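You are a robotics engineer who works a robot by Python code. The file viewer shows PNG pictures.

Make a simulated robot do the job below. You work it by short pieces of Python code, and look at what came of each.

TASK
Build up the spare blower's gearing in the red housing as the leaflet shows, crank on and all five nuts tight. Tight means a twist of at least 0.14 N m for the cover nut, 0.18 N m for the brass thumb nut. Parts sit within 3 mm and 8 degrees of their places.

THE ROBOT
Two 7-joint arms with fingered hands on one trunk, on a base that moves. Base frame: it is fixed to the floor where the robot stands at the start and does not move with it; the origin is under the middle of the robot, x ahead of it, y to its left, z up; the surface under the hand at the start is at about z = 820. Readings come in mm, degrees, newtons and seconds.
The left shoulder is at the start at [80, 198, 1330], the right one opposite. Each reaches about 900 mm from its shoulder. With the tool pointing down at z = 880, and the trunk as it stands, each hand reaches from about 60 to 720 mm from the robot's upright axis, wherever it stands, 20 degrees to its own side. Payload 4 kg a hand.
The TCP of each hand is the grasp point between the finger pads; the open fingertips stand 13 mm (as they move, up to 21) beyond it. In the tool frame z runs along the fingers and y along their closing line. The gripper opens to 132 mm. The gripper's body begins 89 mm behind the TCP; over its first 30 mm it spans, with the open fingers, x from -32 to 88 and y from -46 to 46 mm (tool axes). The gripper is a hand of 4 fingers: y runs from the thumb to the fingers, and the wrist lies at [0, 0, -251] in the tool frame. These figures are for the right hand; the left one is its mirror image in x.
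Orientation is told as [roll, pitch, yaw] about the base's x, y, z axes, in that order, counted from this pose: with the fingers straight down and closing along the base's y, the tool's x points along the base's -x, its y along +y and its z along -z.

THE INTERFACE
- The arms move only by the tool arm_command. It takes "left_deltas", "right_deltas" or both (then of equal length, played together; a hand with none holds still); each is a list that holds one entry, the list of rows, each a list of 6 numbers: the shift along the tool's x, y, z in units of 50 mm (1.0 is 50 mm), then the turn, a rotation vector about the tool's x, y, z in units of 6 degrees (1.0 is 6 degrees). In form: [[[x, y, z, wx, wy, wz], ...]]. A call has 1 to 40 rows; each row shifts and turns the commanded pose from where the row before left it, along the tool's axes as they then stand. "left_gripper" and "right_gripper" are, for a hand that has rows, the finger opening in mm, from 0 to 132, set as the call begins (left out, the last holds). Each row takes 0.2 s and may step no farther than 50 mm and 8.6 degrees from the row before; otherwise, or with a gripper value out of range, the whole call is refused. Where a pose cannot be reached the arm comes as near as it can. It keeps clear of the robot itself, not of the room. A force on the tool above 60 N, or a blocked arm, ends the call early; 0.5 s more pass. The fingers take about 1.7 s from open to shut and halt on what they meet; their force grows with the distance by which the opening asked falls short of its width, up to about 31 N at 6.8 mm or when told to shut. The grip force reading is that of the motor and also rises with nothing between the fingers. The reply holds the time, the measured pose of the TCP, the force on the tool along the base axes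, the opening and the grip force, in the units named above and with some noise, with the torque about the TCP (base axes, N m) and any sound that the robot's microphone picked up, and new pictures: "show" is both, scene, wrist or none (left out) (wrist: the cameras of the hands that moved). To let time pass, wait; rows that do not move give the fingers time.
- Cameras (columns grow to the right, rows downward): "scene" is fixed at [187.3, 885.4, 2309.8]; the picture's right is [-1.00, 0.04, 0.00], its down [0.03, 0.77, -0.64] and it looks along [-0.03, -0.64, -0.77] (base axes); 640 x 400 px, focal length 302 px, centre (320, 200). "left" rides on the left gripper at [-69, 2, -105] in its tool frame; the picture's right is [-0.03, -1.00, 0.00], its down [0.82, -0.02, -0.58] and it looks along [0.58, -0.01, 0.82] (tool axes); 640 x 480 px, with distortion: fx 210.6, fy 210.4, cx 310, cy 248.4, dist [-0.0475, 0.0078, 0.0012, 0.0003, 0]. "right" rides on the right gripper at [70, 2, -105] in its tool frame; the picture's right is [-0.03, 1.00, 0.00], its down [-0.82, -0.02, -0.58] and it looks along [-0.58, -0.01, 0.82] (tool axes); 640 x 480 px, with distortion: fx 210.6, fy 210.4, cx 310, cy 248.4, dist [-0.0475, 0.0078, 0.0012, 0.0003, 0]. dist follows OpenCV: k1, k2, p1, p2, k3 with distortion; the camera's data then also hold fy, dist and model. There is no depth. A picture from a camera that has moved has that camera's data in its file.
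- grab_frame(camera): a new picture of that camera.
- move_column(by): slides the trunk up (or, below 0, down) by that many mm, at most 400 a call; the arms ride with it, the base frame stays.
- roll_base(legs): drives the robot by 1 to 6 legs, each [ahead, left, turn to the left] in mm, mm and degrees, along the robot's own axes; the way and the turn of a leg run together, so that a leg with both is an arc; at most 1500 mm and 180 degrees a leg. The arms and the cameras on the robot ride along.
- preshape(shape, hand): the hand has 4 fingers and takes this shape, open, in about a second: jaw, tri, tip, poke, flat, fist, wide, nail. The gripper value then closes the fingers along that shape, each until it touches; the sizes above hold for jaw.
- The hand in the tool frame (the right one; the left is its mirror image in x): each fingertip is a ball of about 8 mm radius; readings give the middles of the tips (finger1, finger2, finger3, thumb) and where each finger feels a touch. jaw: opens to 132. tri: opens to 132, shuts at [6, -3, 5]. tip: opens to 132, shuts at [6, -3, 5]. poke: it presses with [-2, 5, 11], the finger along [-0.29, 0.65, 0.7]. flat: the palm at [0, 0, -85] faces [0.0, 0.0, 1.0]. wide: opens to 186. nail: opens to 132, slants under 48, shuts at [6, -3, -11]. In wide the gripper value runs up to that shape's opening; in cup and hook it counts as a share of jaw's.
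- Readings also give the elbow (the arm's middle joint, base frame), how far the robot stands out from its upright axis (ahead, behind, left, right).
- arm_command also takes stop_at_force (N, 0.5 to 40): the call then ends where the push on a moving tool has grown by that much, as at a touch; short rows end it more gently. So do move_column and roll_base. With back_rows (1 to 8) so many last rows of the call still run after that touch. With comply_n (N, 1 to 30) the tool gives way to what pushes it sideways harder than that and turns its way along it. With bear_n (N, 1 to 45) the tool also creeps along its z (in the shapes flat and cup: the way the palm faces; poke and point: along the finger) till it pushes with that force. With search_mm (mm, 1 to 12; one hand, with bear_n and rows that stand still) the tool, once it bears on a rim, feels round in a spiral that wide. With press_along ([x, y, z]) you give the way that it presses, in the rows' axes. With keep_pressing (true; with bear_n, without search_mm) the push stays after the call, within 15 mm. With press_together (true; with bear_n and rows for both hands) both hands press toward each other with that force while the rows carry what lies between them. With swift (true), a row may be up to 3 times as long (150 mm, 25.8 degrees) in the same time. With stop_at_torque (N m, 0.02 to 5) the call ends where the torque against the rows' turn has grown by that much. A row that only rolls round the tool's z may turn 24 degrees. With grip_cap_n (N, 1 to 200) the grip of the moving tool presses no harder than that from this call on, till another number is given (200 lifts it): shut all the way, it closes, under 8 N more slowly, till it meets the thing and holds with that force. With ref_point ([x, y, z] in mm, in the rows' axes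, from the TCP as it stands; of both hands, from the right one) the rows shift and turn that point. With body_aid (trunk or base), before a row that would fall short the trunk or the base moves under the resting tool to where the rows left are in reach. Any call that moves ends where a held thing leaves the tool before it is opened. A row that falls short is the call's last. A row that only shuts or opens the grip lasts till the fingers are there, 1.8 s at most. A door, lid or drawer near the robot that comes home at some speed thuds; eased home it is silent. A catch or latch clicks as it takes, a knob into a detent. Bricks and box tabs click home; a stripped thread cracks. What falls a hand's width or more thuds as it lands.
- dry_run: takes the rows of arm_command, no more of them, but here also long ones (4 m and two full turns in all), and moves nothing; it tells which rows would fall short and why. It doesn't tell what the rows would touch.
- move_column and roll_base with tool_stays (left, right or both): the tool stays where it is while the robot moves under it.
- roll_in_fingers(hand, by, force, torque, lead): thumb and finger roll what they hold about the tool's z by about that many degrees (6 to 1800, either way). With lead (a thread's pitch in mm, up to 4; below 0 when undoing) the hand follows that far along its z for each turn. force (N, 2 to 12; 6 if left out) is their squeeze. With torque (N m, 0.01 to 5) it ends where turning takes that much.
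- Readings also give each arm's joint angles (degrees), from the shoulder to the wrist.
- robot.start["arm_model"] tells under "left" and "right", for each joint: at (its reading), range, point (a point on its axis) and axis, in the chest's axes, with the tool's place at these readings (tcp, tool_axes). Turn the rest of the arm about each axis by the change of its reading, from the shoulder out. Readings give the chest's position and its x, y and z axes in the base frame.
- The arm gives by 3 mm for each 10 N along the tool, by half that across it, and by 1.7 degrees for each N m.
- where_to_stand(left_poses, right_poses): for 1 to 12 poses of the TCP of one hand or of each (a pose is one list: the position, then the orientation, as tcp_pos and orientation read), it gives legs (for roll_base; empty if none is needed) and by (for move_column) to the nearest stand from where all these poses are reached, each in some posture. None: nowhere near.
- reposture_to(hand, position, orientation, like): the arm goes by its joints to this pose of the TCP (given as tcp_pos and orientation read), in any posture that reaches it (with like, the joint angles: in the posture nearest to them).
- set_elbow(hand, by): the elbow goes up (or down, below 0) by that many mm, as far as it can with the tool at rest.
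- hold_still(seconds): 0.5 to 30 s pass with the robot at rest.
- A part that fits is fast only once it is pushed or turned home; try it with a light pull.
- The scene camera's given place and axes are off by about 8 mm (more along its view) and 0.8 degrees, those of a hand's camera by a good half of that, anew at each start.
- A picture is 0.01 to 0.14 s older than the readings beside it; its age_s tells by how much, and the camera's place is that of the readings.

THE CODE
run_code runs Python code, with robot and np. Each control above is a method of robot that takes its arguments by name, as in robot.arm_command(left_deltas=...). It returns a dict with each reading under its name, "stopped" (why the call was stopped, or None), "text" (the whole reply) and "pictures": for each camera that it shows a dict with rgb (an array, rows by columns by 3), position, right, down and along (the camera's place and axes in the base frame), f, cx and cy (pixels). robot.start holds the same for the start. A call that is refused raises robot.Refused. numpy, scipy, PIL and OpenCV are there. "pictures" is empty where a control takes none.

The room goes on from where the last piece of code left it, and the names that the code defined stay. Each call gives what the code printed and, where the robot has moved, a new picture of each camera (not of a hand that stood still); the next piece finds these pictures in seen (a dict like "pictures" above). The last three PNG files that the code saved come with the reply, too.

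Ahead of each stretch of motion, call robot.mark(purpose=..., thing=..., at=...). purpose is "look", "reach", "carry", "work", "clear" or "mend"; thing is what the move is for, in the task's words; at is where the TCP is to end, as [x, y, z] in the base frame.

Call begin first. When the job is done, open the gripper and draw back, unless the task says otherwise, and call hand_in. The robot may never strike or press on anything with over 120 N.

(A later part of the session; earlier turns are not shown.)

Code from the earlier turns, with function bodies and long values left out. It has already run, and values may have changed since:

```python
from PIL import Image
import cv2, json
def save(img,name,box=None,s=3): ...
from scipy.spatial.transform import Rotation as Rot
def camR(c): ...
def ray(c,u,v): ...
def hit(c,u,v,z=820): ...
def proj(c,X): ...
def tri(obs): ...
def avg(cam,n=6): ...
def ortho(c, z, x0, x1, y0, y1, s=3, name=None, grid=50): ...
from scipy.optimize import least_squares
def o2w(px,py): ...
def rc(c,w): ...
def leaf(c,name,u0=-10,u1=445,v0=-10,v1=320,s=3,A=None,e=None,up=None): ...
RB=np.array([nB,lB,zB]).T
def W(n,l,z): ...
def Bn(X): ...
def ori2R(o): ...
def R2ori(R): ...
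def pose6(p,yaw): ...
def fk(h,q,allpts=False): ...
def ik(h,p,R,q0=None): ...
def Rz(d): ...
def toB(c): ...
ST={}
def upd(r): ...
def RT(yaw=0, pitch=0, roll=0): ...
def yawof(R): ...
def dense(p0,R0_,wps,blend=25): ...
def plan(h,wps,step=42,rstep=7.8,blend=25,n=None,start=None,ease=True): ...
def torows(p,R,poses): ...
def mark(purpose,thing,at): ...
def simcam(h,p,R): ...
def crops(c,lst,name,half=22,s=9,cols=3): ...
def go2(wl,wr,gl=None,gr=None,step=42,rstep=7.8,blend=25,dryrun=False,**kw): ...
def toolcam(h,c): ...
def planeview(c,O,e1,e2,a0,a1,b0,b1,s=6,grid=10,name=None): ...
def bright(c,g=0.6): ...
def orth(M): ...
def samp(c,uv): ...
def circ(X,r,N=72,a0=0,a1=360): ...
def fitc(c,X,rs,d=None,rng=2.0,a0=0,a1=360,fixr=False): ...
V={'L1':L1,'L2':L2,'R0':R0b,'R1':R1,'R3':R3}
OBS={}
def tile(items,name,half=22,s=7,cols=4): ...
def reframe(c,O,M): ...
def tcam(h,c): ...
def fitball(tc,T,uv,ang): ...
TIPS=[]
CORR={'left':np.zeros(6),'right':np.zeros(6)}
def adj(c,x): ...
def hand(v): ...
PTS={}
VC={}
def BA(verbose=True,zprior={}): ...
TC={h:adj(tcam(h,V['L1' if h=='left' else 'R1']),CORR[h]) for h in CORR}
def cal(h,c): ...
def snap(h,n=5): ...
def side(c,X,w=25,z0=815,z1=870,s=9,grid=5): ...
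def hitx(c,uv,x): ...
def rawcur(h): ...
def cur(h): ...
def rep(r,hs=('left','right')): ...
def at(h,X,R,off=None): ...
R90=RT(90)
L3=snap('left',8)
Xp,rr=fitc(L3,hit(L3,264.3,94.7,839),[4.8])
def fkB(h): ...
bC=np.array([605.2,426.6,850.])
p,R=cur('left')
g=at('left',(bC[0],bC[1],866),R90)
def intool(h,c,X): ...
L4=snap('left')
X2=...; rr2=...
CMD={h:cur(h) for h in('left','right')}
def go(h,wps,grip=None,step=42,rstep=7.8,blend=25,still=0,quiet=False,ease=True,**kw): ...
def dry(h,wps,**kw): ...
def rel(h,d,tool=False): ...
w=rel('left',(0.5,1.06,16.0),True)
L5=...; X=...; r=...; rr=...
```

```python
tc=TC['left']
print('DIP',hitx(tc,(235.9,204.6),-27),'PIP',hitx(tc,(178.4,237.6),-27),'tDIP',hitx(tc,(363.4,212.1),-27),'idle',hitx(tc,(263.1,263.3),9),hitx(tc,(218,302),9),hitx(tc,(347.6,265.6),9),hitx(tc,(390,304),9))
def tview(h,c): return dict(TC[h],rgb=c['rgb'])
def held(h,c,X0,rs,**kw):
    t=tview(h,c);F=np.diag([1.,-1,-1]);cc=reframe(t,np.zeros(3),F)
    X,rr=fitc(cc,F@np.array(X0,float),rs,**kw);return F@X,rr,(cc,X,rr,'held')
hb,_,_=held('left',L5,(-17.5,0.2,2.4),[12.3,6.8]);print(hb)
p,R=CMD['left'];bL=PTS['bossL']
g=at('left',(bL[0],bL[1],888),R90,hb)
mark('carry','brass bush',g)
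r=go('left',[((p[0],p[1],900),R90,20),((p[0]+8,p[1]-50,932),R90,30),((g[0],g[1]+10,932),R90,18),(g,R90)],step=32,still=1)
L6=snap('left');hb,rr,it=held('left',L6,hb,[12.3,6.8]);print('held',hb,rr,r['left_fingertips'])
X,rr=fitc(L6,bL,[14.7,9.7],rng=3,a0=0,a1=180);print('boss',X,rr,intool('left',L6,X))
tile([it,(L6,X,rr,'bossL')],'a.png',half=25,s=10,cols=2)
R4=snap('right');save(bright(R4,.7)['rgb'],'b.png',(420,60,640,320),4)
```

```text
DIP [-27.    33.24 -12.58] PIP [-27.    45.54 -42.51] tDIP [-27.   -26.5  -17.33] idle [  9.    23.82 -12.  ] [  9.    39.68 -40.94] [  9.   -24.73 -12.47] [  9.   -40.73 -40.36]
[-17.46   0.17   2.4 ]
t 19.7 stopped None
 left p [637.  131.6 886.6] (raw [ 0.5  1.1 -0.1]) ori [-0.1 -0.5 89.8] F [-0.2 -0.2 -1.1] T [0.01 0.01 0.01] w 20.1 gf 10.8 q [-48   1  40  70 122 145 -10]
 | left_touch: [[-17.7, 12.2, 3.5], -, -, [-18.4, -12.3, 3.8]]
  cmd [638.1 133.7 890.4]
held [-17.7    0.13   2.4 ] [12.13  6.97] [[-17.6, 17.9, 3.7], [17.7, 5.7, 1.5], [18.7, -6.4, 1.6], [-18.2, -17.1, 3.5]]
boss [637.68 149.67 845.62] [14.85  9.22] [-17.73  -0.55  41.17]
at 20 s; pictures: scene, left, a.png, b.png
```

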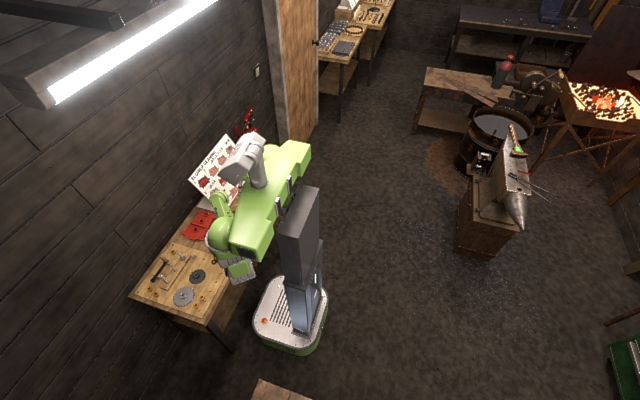

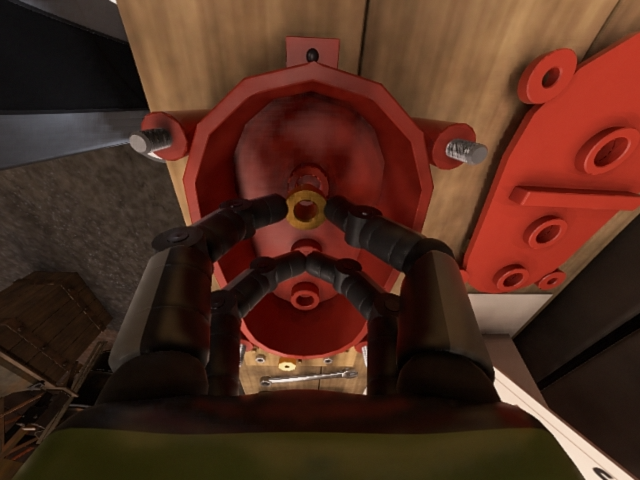

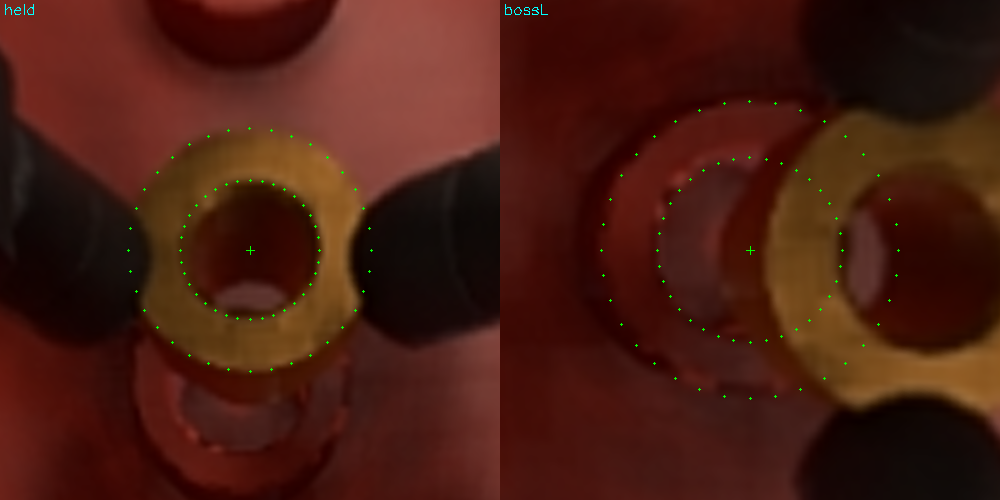

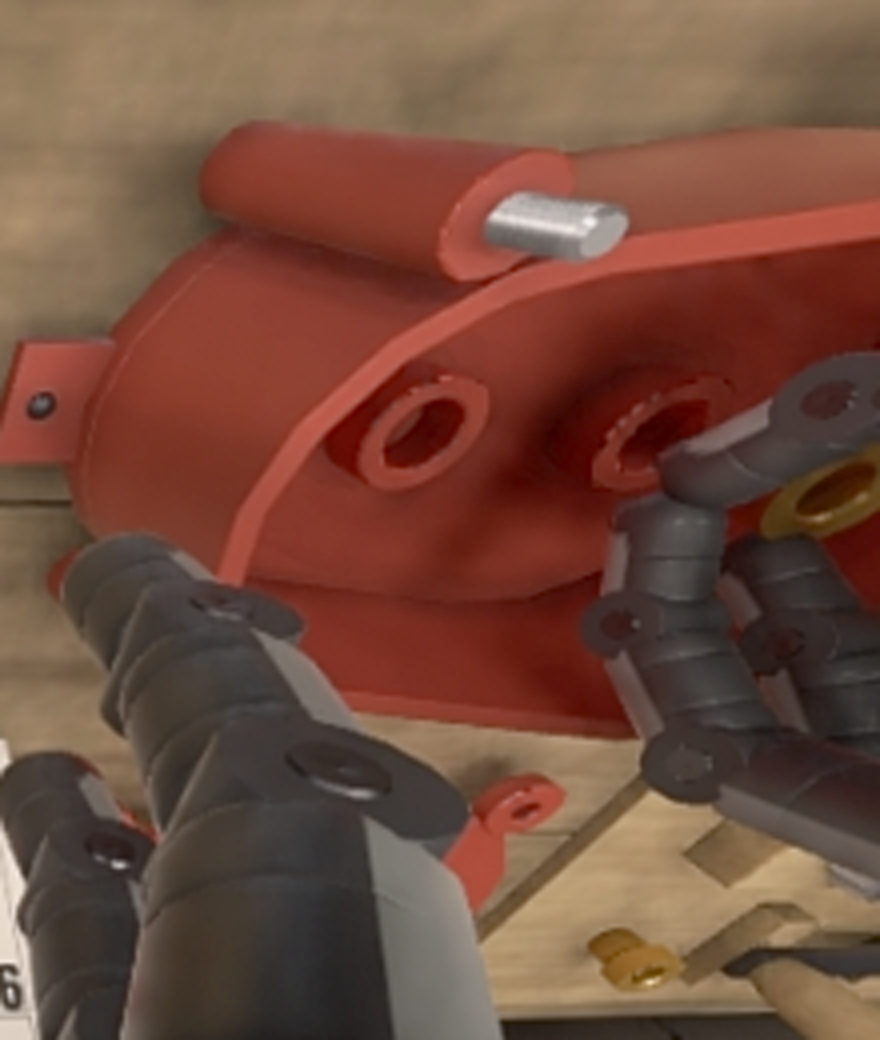

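```python
def pnp(c,feats,name=None,rng=3):
    obs=[];its=[]
    for k,rs,*kw in feats:
        X,rr=fitc(c,PTS[k],rs,rng=rng,**(kw[0] if kw else {}));obs.append((k,proj(c,X)[0]));its.append((c,X,rr,k))
    def f(x):
        cc=adj(c,x);return np.concatenate([(proj(cc,PTS[k])[0]-uv)/.6 for k,uv in obs]+[x[:3]/2,x[3:]/.25])
    r=least_squares(f,np.zeros(6),loss='soft_l1');cc=adj(c,r.x)
    print('pnp shift',(cc['position']-c['position']).round(2),'rot',r.x[3:].round(2),{k:(proj(cc,PTS[k])[0]-uv).round(1) for k,uv in obs})
    if name: tile(its,name,half=20,s=6,cols=min(5,len(its)))
    return cc,obs
PTS['studNL']=np.array([574.0,188.8,910.5])
c6,o6=pnp(L6,[('bossR',[14.7,9.6]),('bossL',[14.7,9.4],dict(a0=0,a1=180)),('studFL',[3.2]),('studNL',[3.2]),('covL',[14.7,9.6]),('covM',[14.7,9.6]),('covR',[14.7,9.6]),('earNL',[13,4.5]),('thumb',[13])],'a.png')
p,R=cur('left');dp=c6['position']-L6['position'];top=p+dp+R@hb;print('bush top',top,'boss',PTS['bossL'])
d=PTS['bossL']-(p+dp+R@(hb+[0,0,22]));print(d)
w1=rel('left',(d[0],d[1],d[2]+6));w2=rel('left',(d[0],d[1],d[2]-16))
mark('work','brass bush',w2[0])
r=go('left',[w1,w2],step=4,blend=2,stop_at_force=4,ease=False);print(r['left_fingertips'])
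L7=snap('left');hb2,rr,it=held('left',L7,hb,[12.3,6.8]);p,R=cur('left');print('held',hb2,rr,p+R@hb2)
save(bright(L7,.6)['rgb'],'b.png',(200,130,420,290),5)
```

```text
pnp shift [2.15 2.04 1.92] rot [ 0.03 -0.79 -0.36] {'bossR': array([ 0.4, -0.6]), 'bossL': array([ 0.6, -0.1]), 'studFL': array([0.2, 2.1]), 'studNL': array([-0.3, -0.3]), 'covL': array([-0.5, -3.6]), 'covM': array([-0.1,  2.3]), 'covR': array([ 0.1, -0.1]), 'earNL': array([-0.2, -0.2]), 'thumb': array([0.4, 0.3])}
bush top [639.09 151.37 886.31] boss [637.94 151.18 845.62]
[ -1.19  -0.37 -18.69]
t 21.6 stopped stopped in row 7 (left hand): the force on the tool changed by as much as was asked; the commanded pose now lies on the row's line, as far along as the tool got
 left p [636.8 131.5 868.7] (raw [-1.   0.4  1. ]) ori [-0.2 -0.5 89.7] F [ 0.6 -0.1  1.9] T [ 0.07  0.   -0.02] w 20.2 gf 9.9 q [-48   2  37  71 125 141  -7]
 | left_touch: [[-18.0, 11.8, 4.1], -, -, [-19.3, -12.5, 3.8]]
 | stopped in row 7 (left hand): the force on the tool changed by as much as was asked; the commanded pose now lies on the row's line, as far along as the tool got
  cmd [636.8 131.5 868.7]
[[-17.4, 17.1, 4.4], [17.7, 5.7, 1.5], [18.7, -6.4, 1.6], [-18.0, -17.9, 5.3]]
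held [-17.36  -0.22   2.4 ] [12.31  7.01] [637.11 148.86 866.51]
at 22 s; pictures: scene, left, a.png, b.png
```

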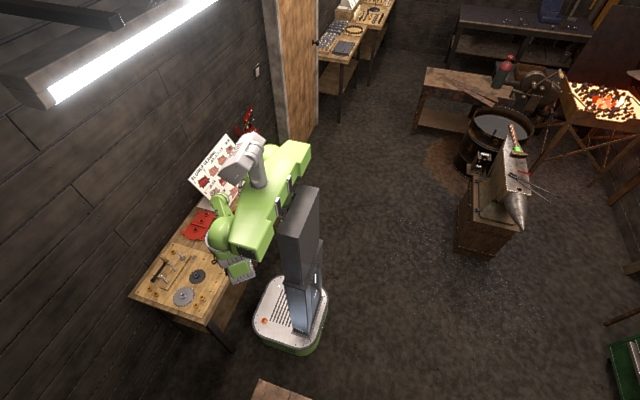

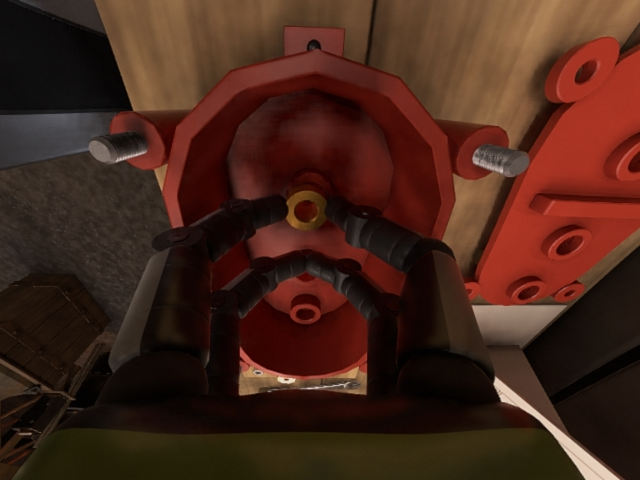

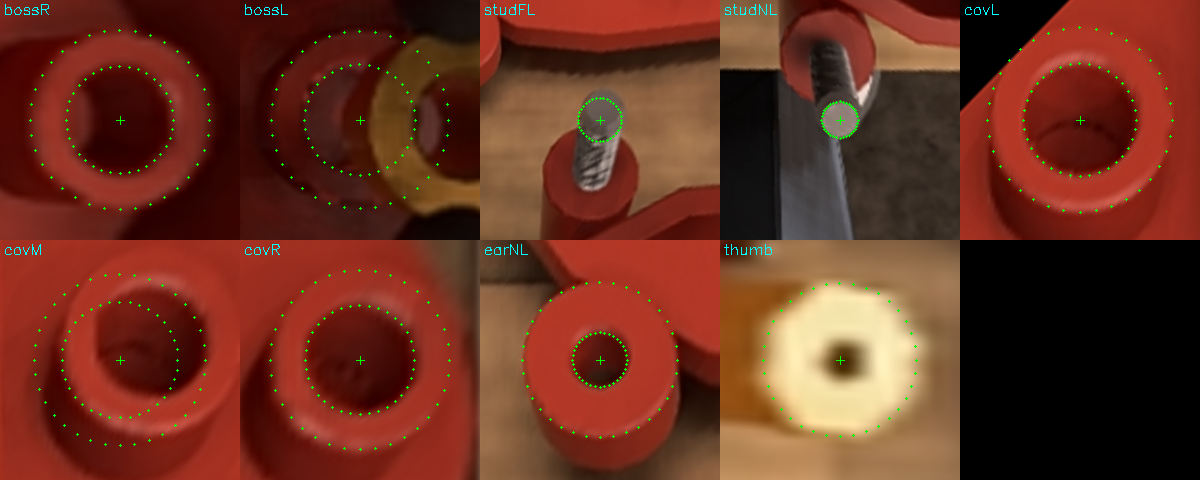

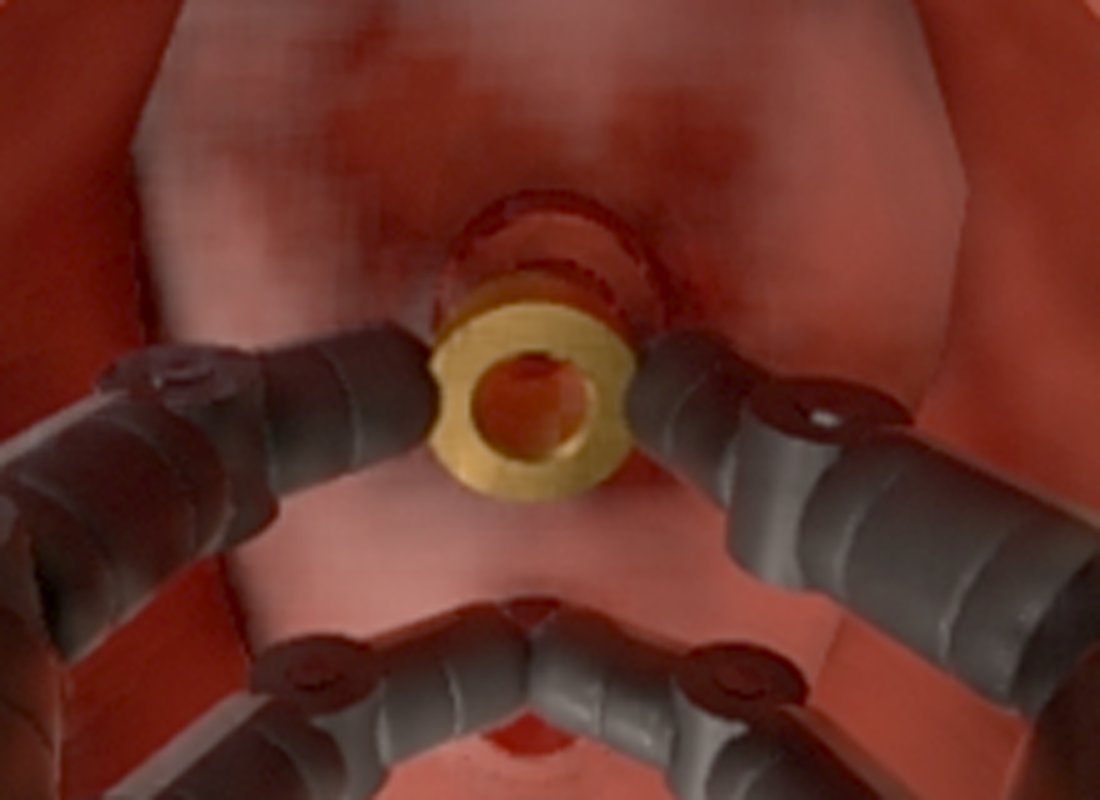

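```python
def uncal(h,c):
    x=CORR[h];M2=camR(c);M=M2@Rot.from_rotvec(np.radians(x[3:])).as_matrix().T
    d=dict(c);d['position']=c['position']-M@x[:3];d['right'],d['down'],d['along']=M.T;return d
VSIG=np.array([1.,1.,1.,.17,.17,.17])
def BA(verbose=True,zprior={},only=None):
    names=sorted({k for k,v in OBS if sum(1 for k2,_ in OBS if k2==k)>1 or k in zprior});vs=sorted({v for k,v in OBS if k in names})
    X0=[PTS[k] if k in PTS else (tri([(cal(hand(v),V[v]),*uv) for (kk,v),uv in OBS.items() if kk==k])[0]) for k in names]
    x0=np.concatenate([CORR['left'],CORR['right'],np.zeros(6*len(vs)),np.ravel(X0)])
    byv={v:[(names.index(k),uv) for (k,vv),uv in OBS.items() if vv==v and k in names] for v in vs}
    def f(x,parts=False):
        C={'left':x[:6],'right':x[6:12]};D=x[12:12+6*len(vs)].reshape(-1,6);X=x[12+6*len(vs):].reshape(-1,3);res=[];info={}
        for i,v in enumerate(vs):
            c=adj(adj(V[v],C[hand(v)]),D[i]);e_=proj(c,X[[j for j,_ in byv[v]]])-np.array([u for _,u in byv[v]]);res.append(e_.ravel()/.4)
            if parts:
                for (j,_),ee in zip(byv[v],e_): info[(names[j],v)]=ee
            res.append(D[i]/((1.5 if v=='R0' else 1)*VSIG))
        for h in C:
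            tc=adj(tcam(h,V['L1' if h=='left' else 'R1']),C[h]);T=[(t,u) for hh,t,u in TIPS if hh==h]
            e_=proj(tc,np.array([t for t,u in T]))-np.array([u for t,u in T]);res.append(e_.ravel()/.9);info[('tips',h)]=e_
            res.append(C[h]/np.array([3,3,3,.5,.5,.5]))
        for k,z in zprior.items(): res.append([(X[names.index(k),2]-z)/.4])
        return (info,C,D,X) if parts else np.concatenate(res)
    r=least_squares(f,x0,loss='soft_l1',f_scale=1.5,max_nfev=25);info,C,D,X=f(r.x,True)
    CORR.update(C)
    for h in CORR: TC[h]=adj(tcam(h,V['L1' if h=='left' else 'R1']),CORR[h])
    for i,v in enumerate(vs): VC[v]=adj(adj(V[v],C[hand(v)]),D[i])
    for k,x in zip(names,X): PTS[k]=x
    print('corr',C)
    if verbose:
        for k in names:
            if only is None or k in only: print(k,PTS[k].round(1),' '.join(v+str(e_.round(1)) for (kk,v),e_ in info.items() if kk==k and np.abs(e_).max()>.6))
        print({v:(VC[v]['position']-cal(hand(v),V[v])['position']).round(1).tolist()+D[i,3:].round(2).tolist() for i,v in enumerate(vs)})
def addview(name,c,feats,rng=3,its=None):
    V[name]=uncal(hand(name),c)
    for k,rs,*kw in feats:
        kw=dict(kw[0]) if kw else {};X0=PTS[k]+np.array(kw.pop('off',(0,0,0))) if 'uv' not in kw else hit(c,*kw.pop('uv'),kw.pop('z') if 'z' in kw else PTS[k][2])
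        X,rr=fitc(c,X0,rs,rng=kw.pop('rng',rng),**kw);OBS[(k,name)]=proj(c,X)[0]
        if k not in PTS: PTS[k]=X
        if its is not None: its.append((c,X,rr,k+' '+name+' %.1f'%rr[0]))
its=[];cv_=[14.5,9.5]
addview('L6',L6,[('bossR',[14.7,9.6]),('bossL',[14.7,9.4],dict(a0=0,a1=180)),('studFL',[3.2],dict(uv=(479,153),rng=1)),('studNL',[3.2]),('covL',cv_),('covM',cv_,dict(uv=(547,231.5))),('covR',cv_),('earNL',[13,4.5]),('thumb',[13]),('earNR',[12.5,4.5],dict(uv=(469,278),rng=1)),('tabL',[3],dict(uv=(312,55),z=828,rng=1))][:9],its=its)
addview('L7',L7,[('bossR',[14.7,9.6]),('studFL',[3.2],dict(uv=(518,163),rng=1)),('studNL',[3.2],dict(uv=(99,150),rng=1)),('covM',cv_,dict(uv=(567,242))),('covR',cv_,dict(uv=(528,290))),('earNL',[13,4.5],dict(uv=(586,71)))],its=its)
addview('L4',L4,[('gearS',[5.8]),('spB',[12.4,8.7]),('pinTop',[5],dict(uv=(625,345),rng=1))],its=its)
for k,v in [('covL','R1'),('covM','R1'),('covR','R1'),('covL','R0'),('covM','R0'),('covR','R0'),('earNR','R1'),('earFR','R1')]:
    X,rr=fitc(VC[v],hit(VC[v],*OBS[(k,v)],PTS[k][2]),cv_ if k[0]=='c' else [13,4.5],rng=1.5);OBS[(k,v)]=proj(VC[v],X)[0];its.append((VC[v],X,rr,k+' '+v))
OBS[('studNL','L1')]=np.array([523.7,280.3])
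tile(its,'a.png',half=19,s=5,cols=7);BA()
```

```text
corr {'left': array([ 1.68,  1.16,  1.07,  0.07,  0.48, -0.15]), 'right': array([-4.93, -0.79,  2.94,  0.09,  0.01, -0.09])}
bossL [638.2 150.8 845.4] 
bossM [637.8  85.7 845.3] 
bossR [637.4  33.  845.1] 
bushA [598.4 568.2 849.1] 
bushB [591.  524.6 848.5] 
bushC [597.2 372.5 849.8] 
covL [844.3 184.4 846. ] R0[0.4 0.8]
covM [843.3 119.1 846.6] 
covR [843.1  66.2 846.5] 
earFR [896.4  59.7 841.6] 
earNL [778.9 221.6 841.6] 
earNR [788.5  60.7 840.4] 
gearS [680.6 430.3 854. ] L2[ 0.1 -0.7] L4[-0.4  0.9]
nut1 [ 572.6 -112.2  833.8] 
nut4 [ 673.3 -112.5  834. ] 
pinTop [799.1 368.8 913.6] 
spB [640.  330.8 842.3] 
spS [756.3 337.1 840. ] 
studFL [702.2 187.5 910.2] 
studFR [691.8  26.5 911. ] 
studNL [574.9 188.2 909.7] 
studNR [583.6  28.2 909.7] 
tabR [636.6  -6.6 826.7] 
thumb [ 612.4 -116.4  841. ] 
{'L1': [0.4, -0.5, -0.3, 0.11, 0.02, 0.04], 'L2': [1.1, -0.7, -1.5, 0.07, -0.05, 0.04], 'L4': [-1.5, -0.0, 1.2, -0.14, 0.22, -0.19], 'L6': [0.3, 1.2, 0.1, -0.0, -0.03, 0.0], 'L7': [-0.2, 0.9, 0.2, 0.02, -0.02, -0.1], 'R0': [-0.8, 0.4, 0.5, -0.02, -0.13, -0.02], 'R1': [0.0, -0.8, -0.2, 0.08, 0.07, 0.03], 'R3': [-0.0, -0.5, -0.0, -0.06, -0.06, 0.08]}
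at 22 s; pictures: a.png
```

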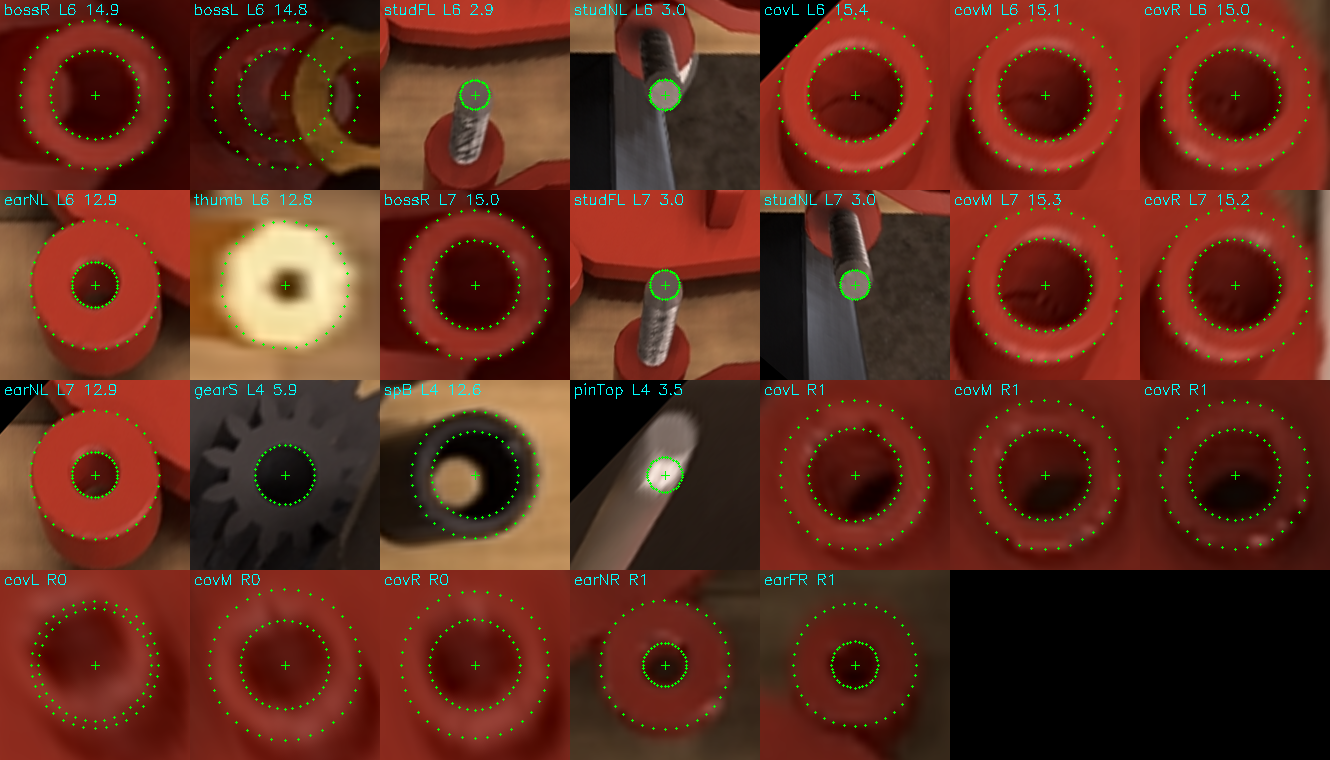

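```python
OBS.pop(('pinTop','L4'));OBS.pop(('covL','R0'));BA(False)
def toolpose(h,c):
    t=TC[h];R=orth(camR(c))@orth(camR(t)).T;return c['position']-R@t['position'],R
p,R=toolpose('left',VC['L7']);print(p,yawof(R))
def bushpose(h,c,X0):
    # head circle: fit place, depth and tilt in the tool frame
    t=tview(h,c);X0=np.array(X0,float)
    def pts(x,r,dz,a0,a1):
        M=Rot.from_euler('xy',x[3:5],degrees=True).as_matrix();return X0+x[:3]+(circ((0,0,dz),r,48,a0,a1))@M.T
    return pts,t
for nm,c in(('L5',L5),('L6',L6),('L7',L7)):
    X,rr,_=held('left',c,hb,[12.2,6.8]);print(nm,X,rr)
print('top',p+R@X,'boss',PTS['bossL'],'boss in tool',R.T@(PTS['bossL']-p))
def draw(c,curves,name,box,s=10,g=.6):
    im=cv2.resize(bright(c,g)['rgb'][box[1]:box[3],box[0]:box[2]],None,fx=s,fy=s,interpolation=cv2.INTER_CUBIC)
    cols=[(0,255,0),(0,255,255),(255,255,0),(255,0,255),(255,255,255)]
    for i,P_ in enumerate(curves):
        for u,v in proj(c,P_): cv2.circle(im,(int(round((u-box[0]+.5)*s-.5)),int(round((v-box[1]+.5)*s-.5))),1,cols[i%5],-1)
    if name: Image.fromarray(im).save(name)
    return im
ims=[]
for c,cc in((L5,None),(L6,VC['L6']),(L7,VC['L7'])):
    X,rr,_=held('left',c,hb,[12.2,6.8]);t=tview('left',c);cv=[circ(X,12.2),circ(X+[0,0,8],12.2,36,90,270),circ(X+[0,0,22],6.2,36,90,270)]
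    if cc is not None:
        p,R=toolpose('left',cc);cv+=[(circ(PTS['bossL'],14.7)-p)@R,(circ(PTS['bossL'],9.5)-p)@R]
    ims.append(draw(t,cv,None,(280,160,336,236),8))
Image.fromarray(np.hstack(ims)).save('a.png')
```

```text
corr {'left': array([ 1.62,  1.45,  1.14,  0.19,  0.49, -0.1 ]), 'right': array([-5.01, -0.74,  2.96,  0.11,  0.04, -0.1 ])}
[636.58 132.37 868.99] [-0.08 -0.52 89.79]
L5 [-17.52   0.19   2.4 ] [12.3   6.78]
L6 [-17.76   0.14   2.4 ] [12.14  6.98]
L7 [-17.41  -0.21   2.4 ] [12.32  7.02]
top [636.86 149.8  866.75] boss [638.15 150.74 845.46] boss in tool [-18.16  -1.47  23.69]
at 22 s; pictures: a.png
```

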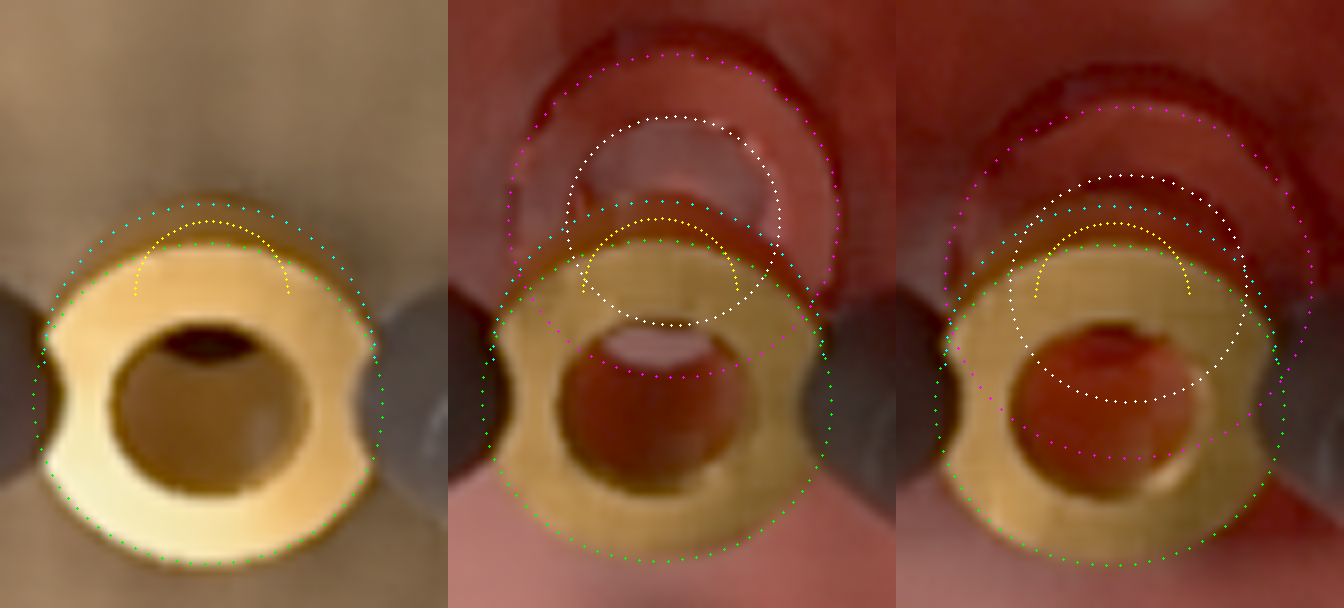

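```python
w1=rel('left',(1.3,0.9,0.8));w2=rel('left',(1.3,0.9,-16))
mark('work','brass bush',w2[0])
r=go('left',[w1,w2],step=2.5,blend=0.5,stop_at_force=6,ease=False);print(r['left_fingertips'])
L8=snap('left');hb2,rr,it=held('left',L8,hb,[12.3,6.8]);p,R=cur('left');print('held',hb2,rr,p+R@hb2)
save(bright(L8,.6)['rgb'],'b.png',(200,130,420,290),5)
```

```text
t 24.0 stopped stopped in row 8 (left hand): the force on the tool changed by as much as was asked; the commanded pose now lies on the row's line, as far along as the tool got
 left p [639.4 134.6 857.1] (raw [-1.7 -0.4 -0.7]) ori [-0.  -0.4 89.6] F [1.5 1.2 1.1] T [ 0.01 -0.01 -0.07] w 20.2 gf 9.4 q [-48   2  34  71 127 138  -5]
 | left_touch: [[-18.8, 12.8, 5.1], -, -, [-18.8, -11.7, 3.9]]
 | stopped in row 8 (left hand): the force on the tool changed by as much as was asked; the commanded pose now lies on the row's line, as far along as the tool got
  cmd [639.4 134.6 857.1]
[[-18.4, 17.8, 5.4], [17.7, 5.7, 1.5], [18.7, -6.4, 1.6], [-17.4, -17.1, 4.3]]
held [-17.58   0.71   2.4 ] [12.54  6.67] [638.78 152.15 854.8 ]
at 24 s; pictures: scene, left, b.png
```

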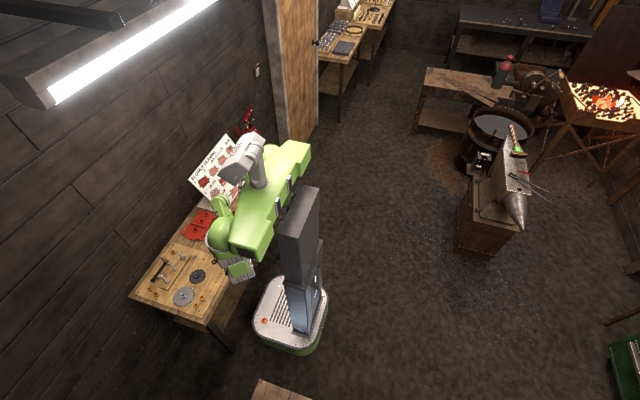

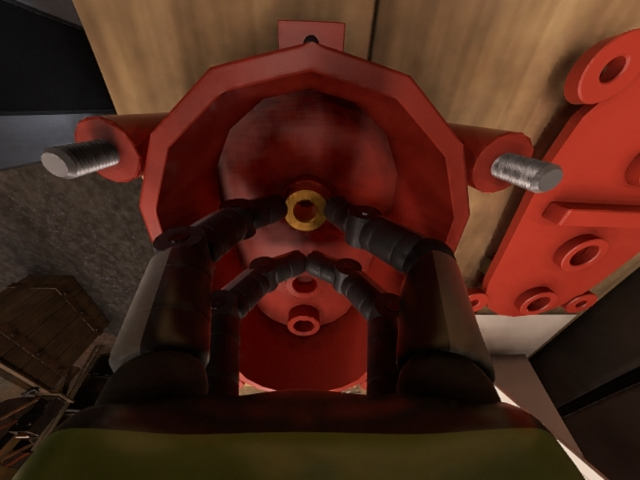

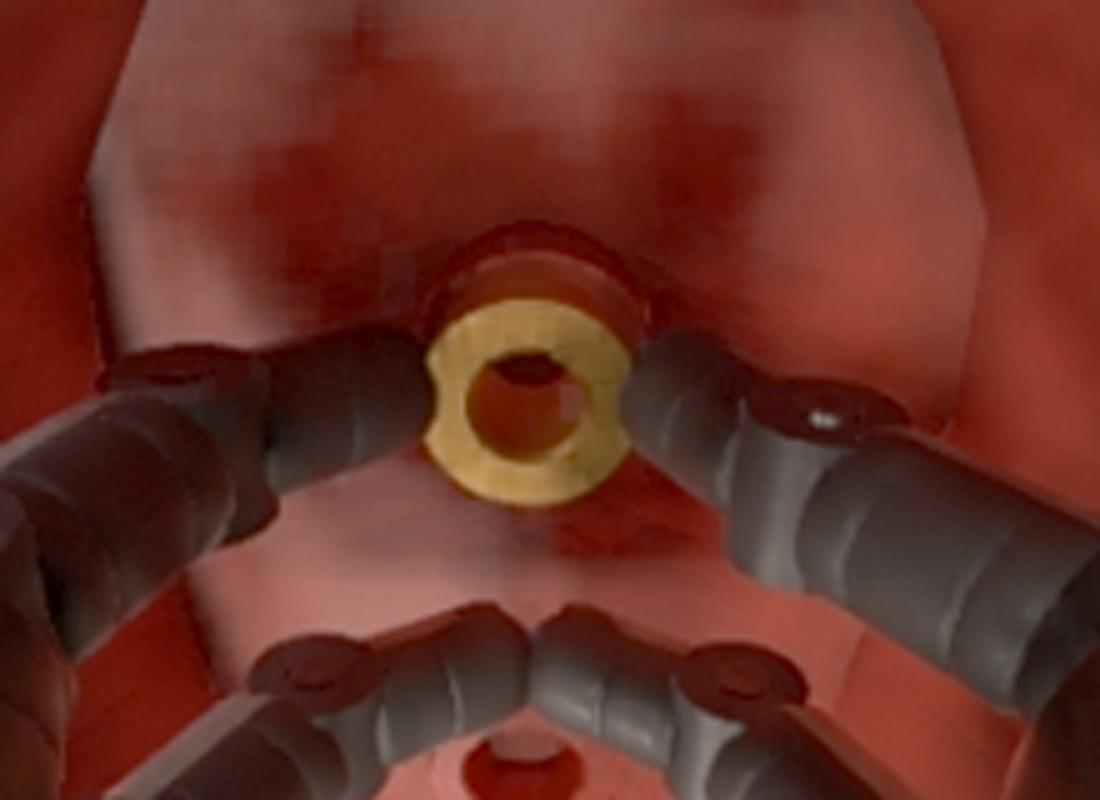

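```python
w=rel('left',(-0.4,-0.4,-3.5))
mark('work','brass bush',w[0])
r=go('left',[w],step=1.5,still=2,ease=False);print(r['left_fingertips'])
L9=snap('left');hb2,rr,it=held('left',L9,hb,[12.3,6.8]);p,R=cur('left');print('held',hb2,rr,p+R@hb2)
ims=[]
for c in(L8,L9):
    X,rr,_=held('left',c,hb,[12.2,6.8]);t=tview('left',c)
    ims.append(draw(t,[circ(X,12.2),circ(X+[0,0,10],12.2,36,90,270),circ(X+[0,0,10],14.7,36,90,270)],None,(276,170,336,236),10,.5))
Image.fromarray(np.hstack(ims)).save('a.png')
R4=snap('right');save(bright(R4,.7)['rgb'],'b.png',(480,110,640,230),6)
```

```text
t 25.2 stopped None
 left p [638.7 133.2 855.9] (raw [-0.3 -0.6  0.3]) ori [-0.2 -0.5 89.7] F [ 0.1 -0.6  7.4] T [ 0.15  0.04 -0.01] w 20.3 gf 9.8 q [-48   2  34  71 128 137  -4]
 | left_mean force: [0.69, 0.08, 8.3]
 | left_touch: [[-18.9, 12.6, 5.8], -, -, [-18.8, -13.6, 5.0]]
 | right_mean force: [0.11, 0.09, 0.03]
  cmd [639.  134.2 853.6]
[[-18.4, 17.5, 4.3], [17.7, 5.7, 1.5], [18.7, -6.4, 1.6], [-18.8, -17.6, 4.2]]
held [-17.04   0.35   2.4 ] [12.63  6.72] [638.46 150.24 853.66]
at 25 s; pictures: scene, a.png, b.png
```

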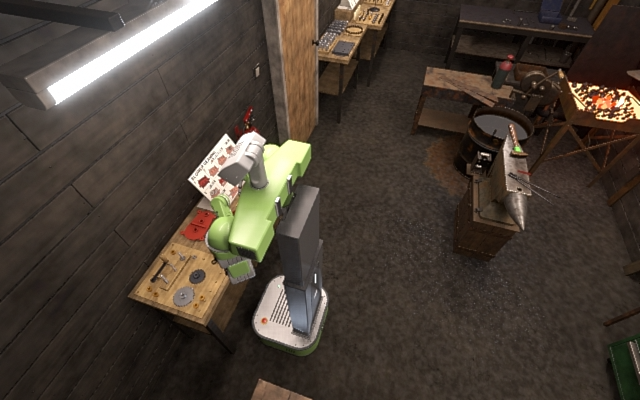

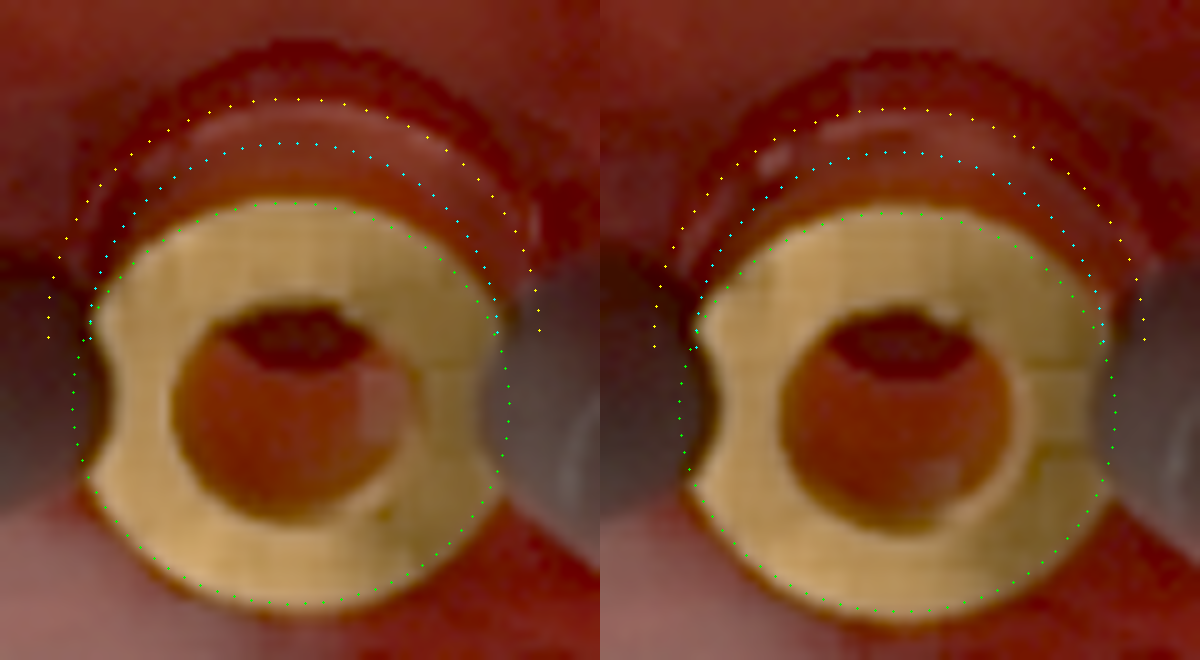

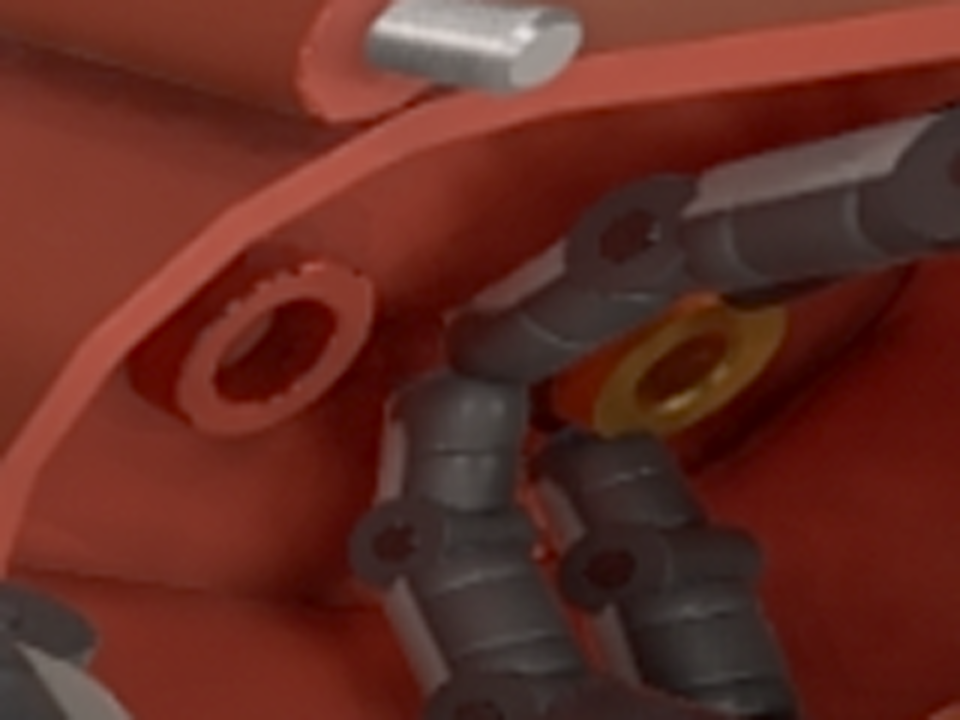

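```python
ims=[planeview(c,(637.4,0,893),(0,-1,0),(-1,0,0),-110,10,-65,65,5.5) for c in(VC['R1'],VC['R3'])]
Image.fromarray(np.hstack(ims)).save('a.png')
ims=[planeview(bright(c),(637.4,0,893),(0,-1,0),(-1,0,0),-225,10,-70,70,5) for c in(VC['L6'],VC['R0'])]
Image.fromarray(np.vstack(ims)).save('b.png')
```

```text
at 25 s; pictures: a.png, b.png
```

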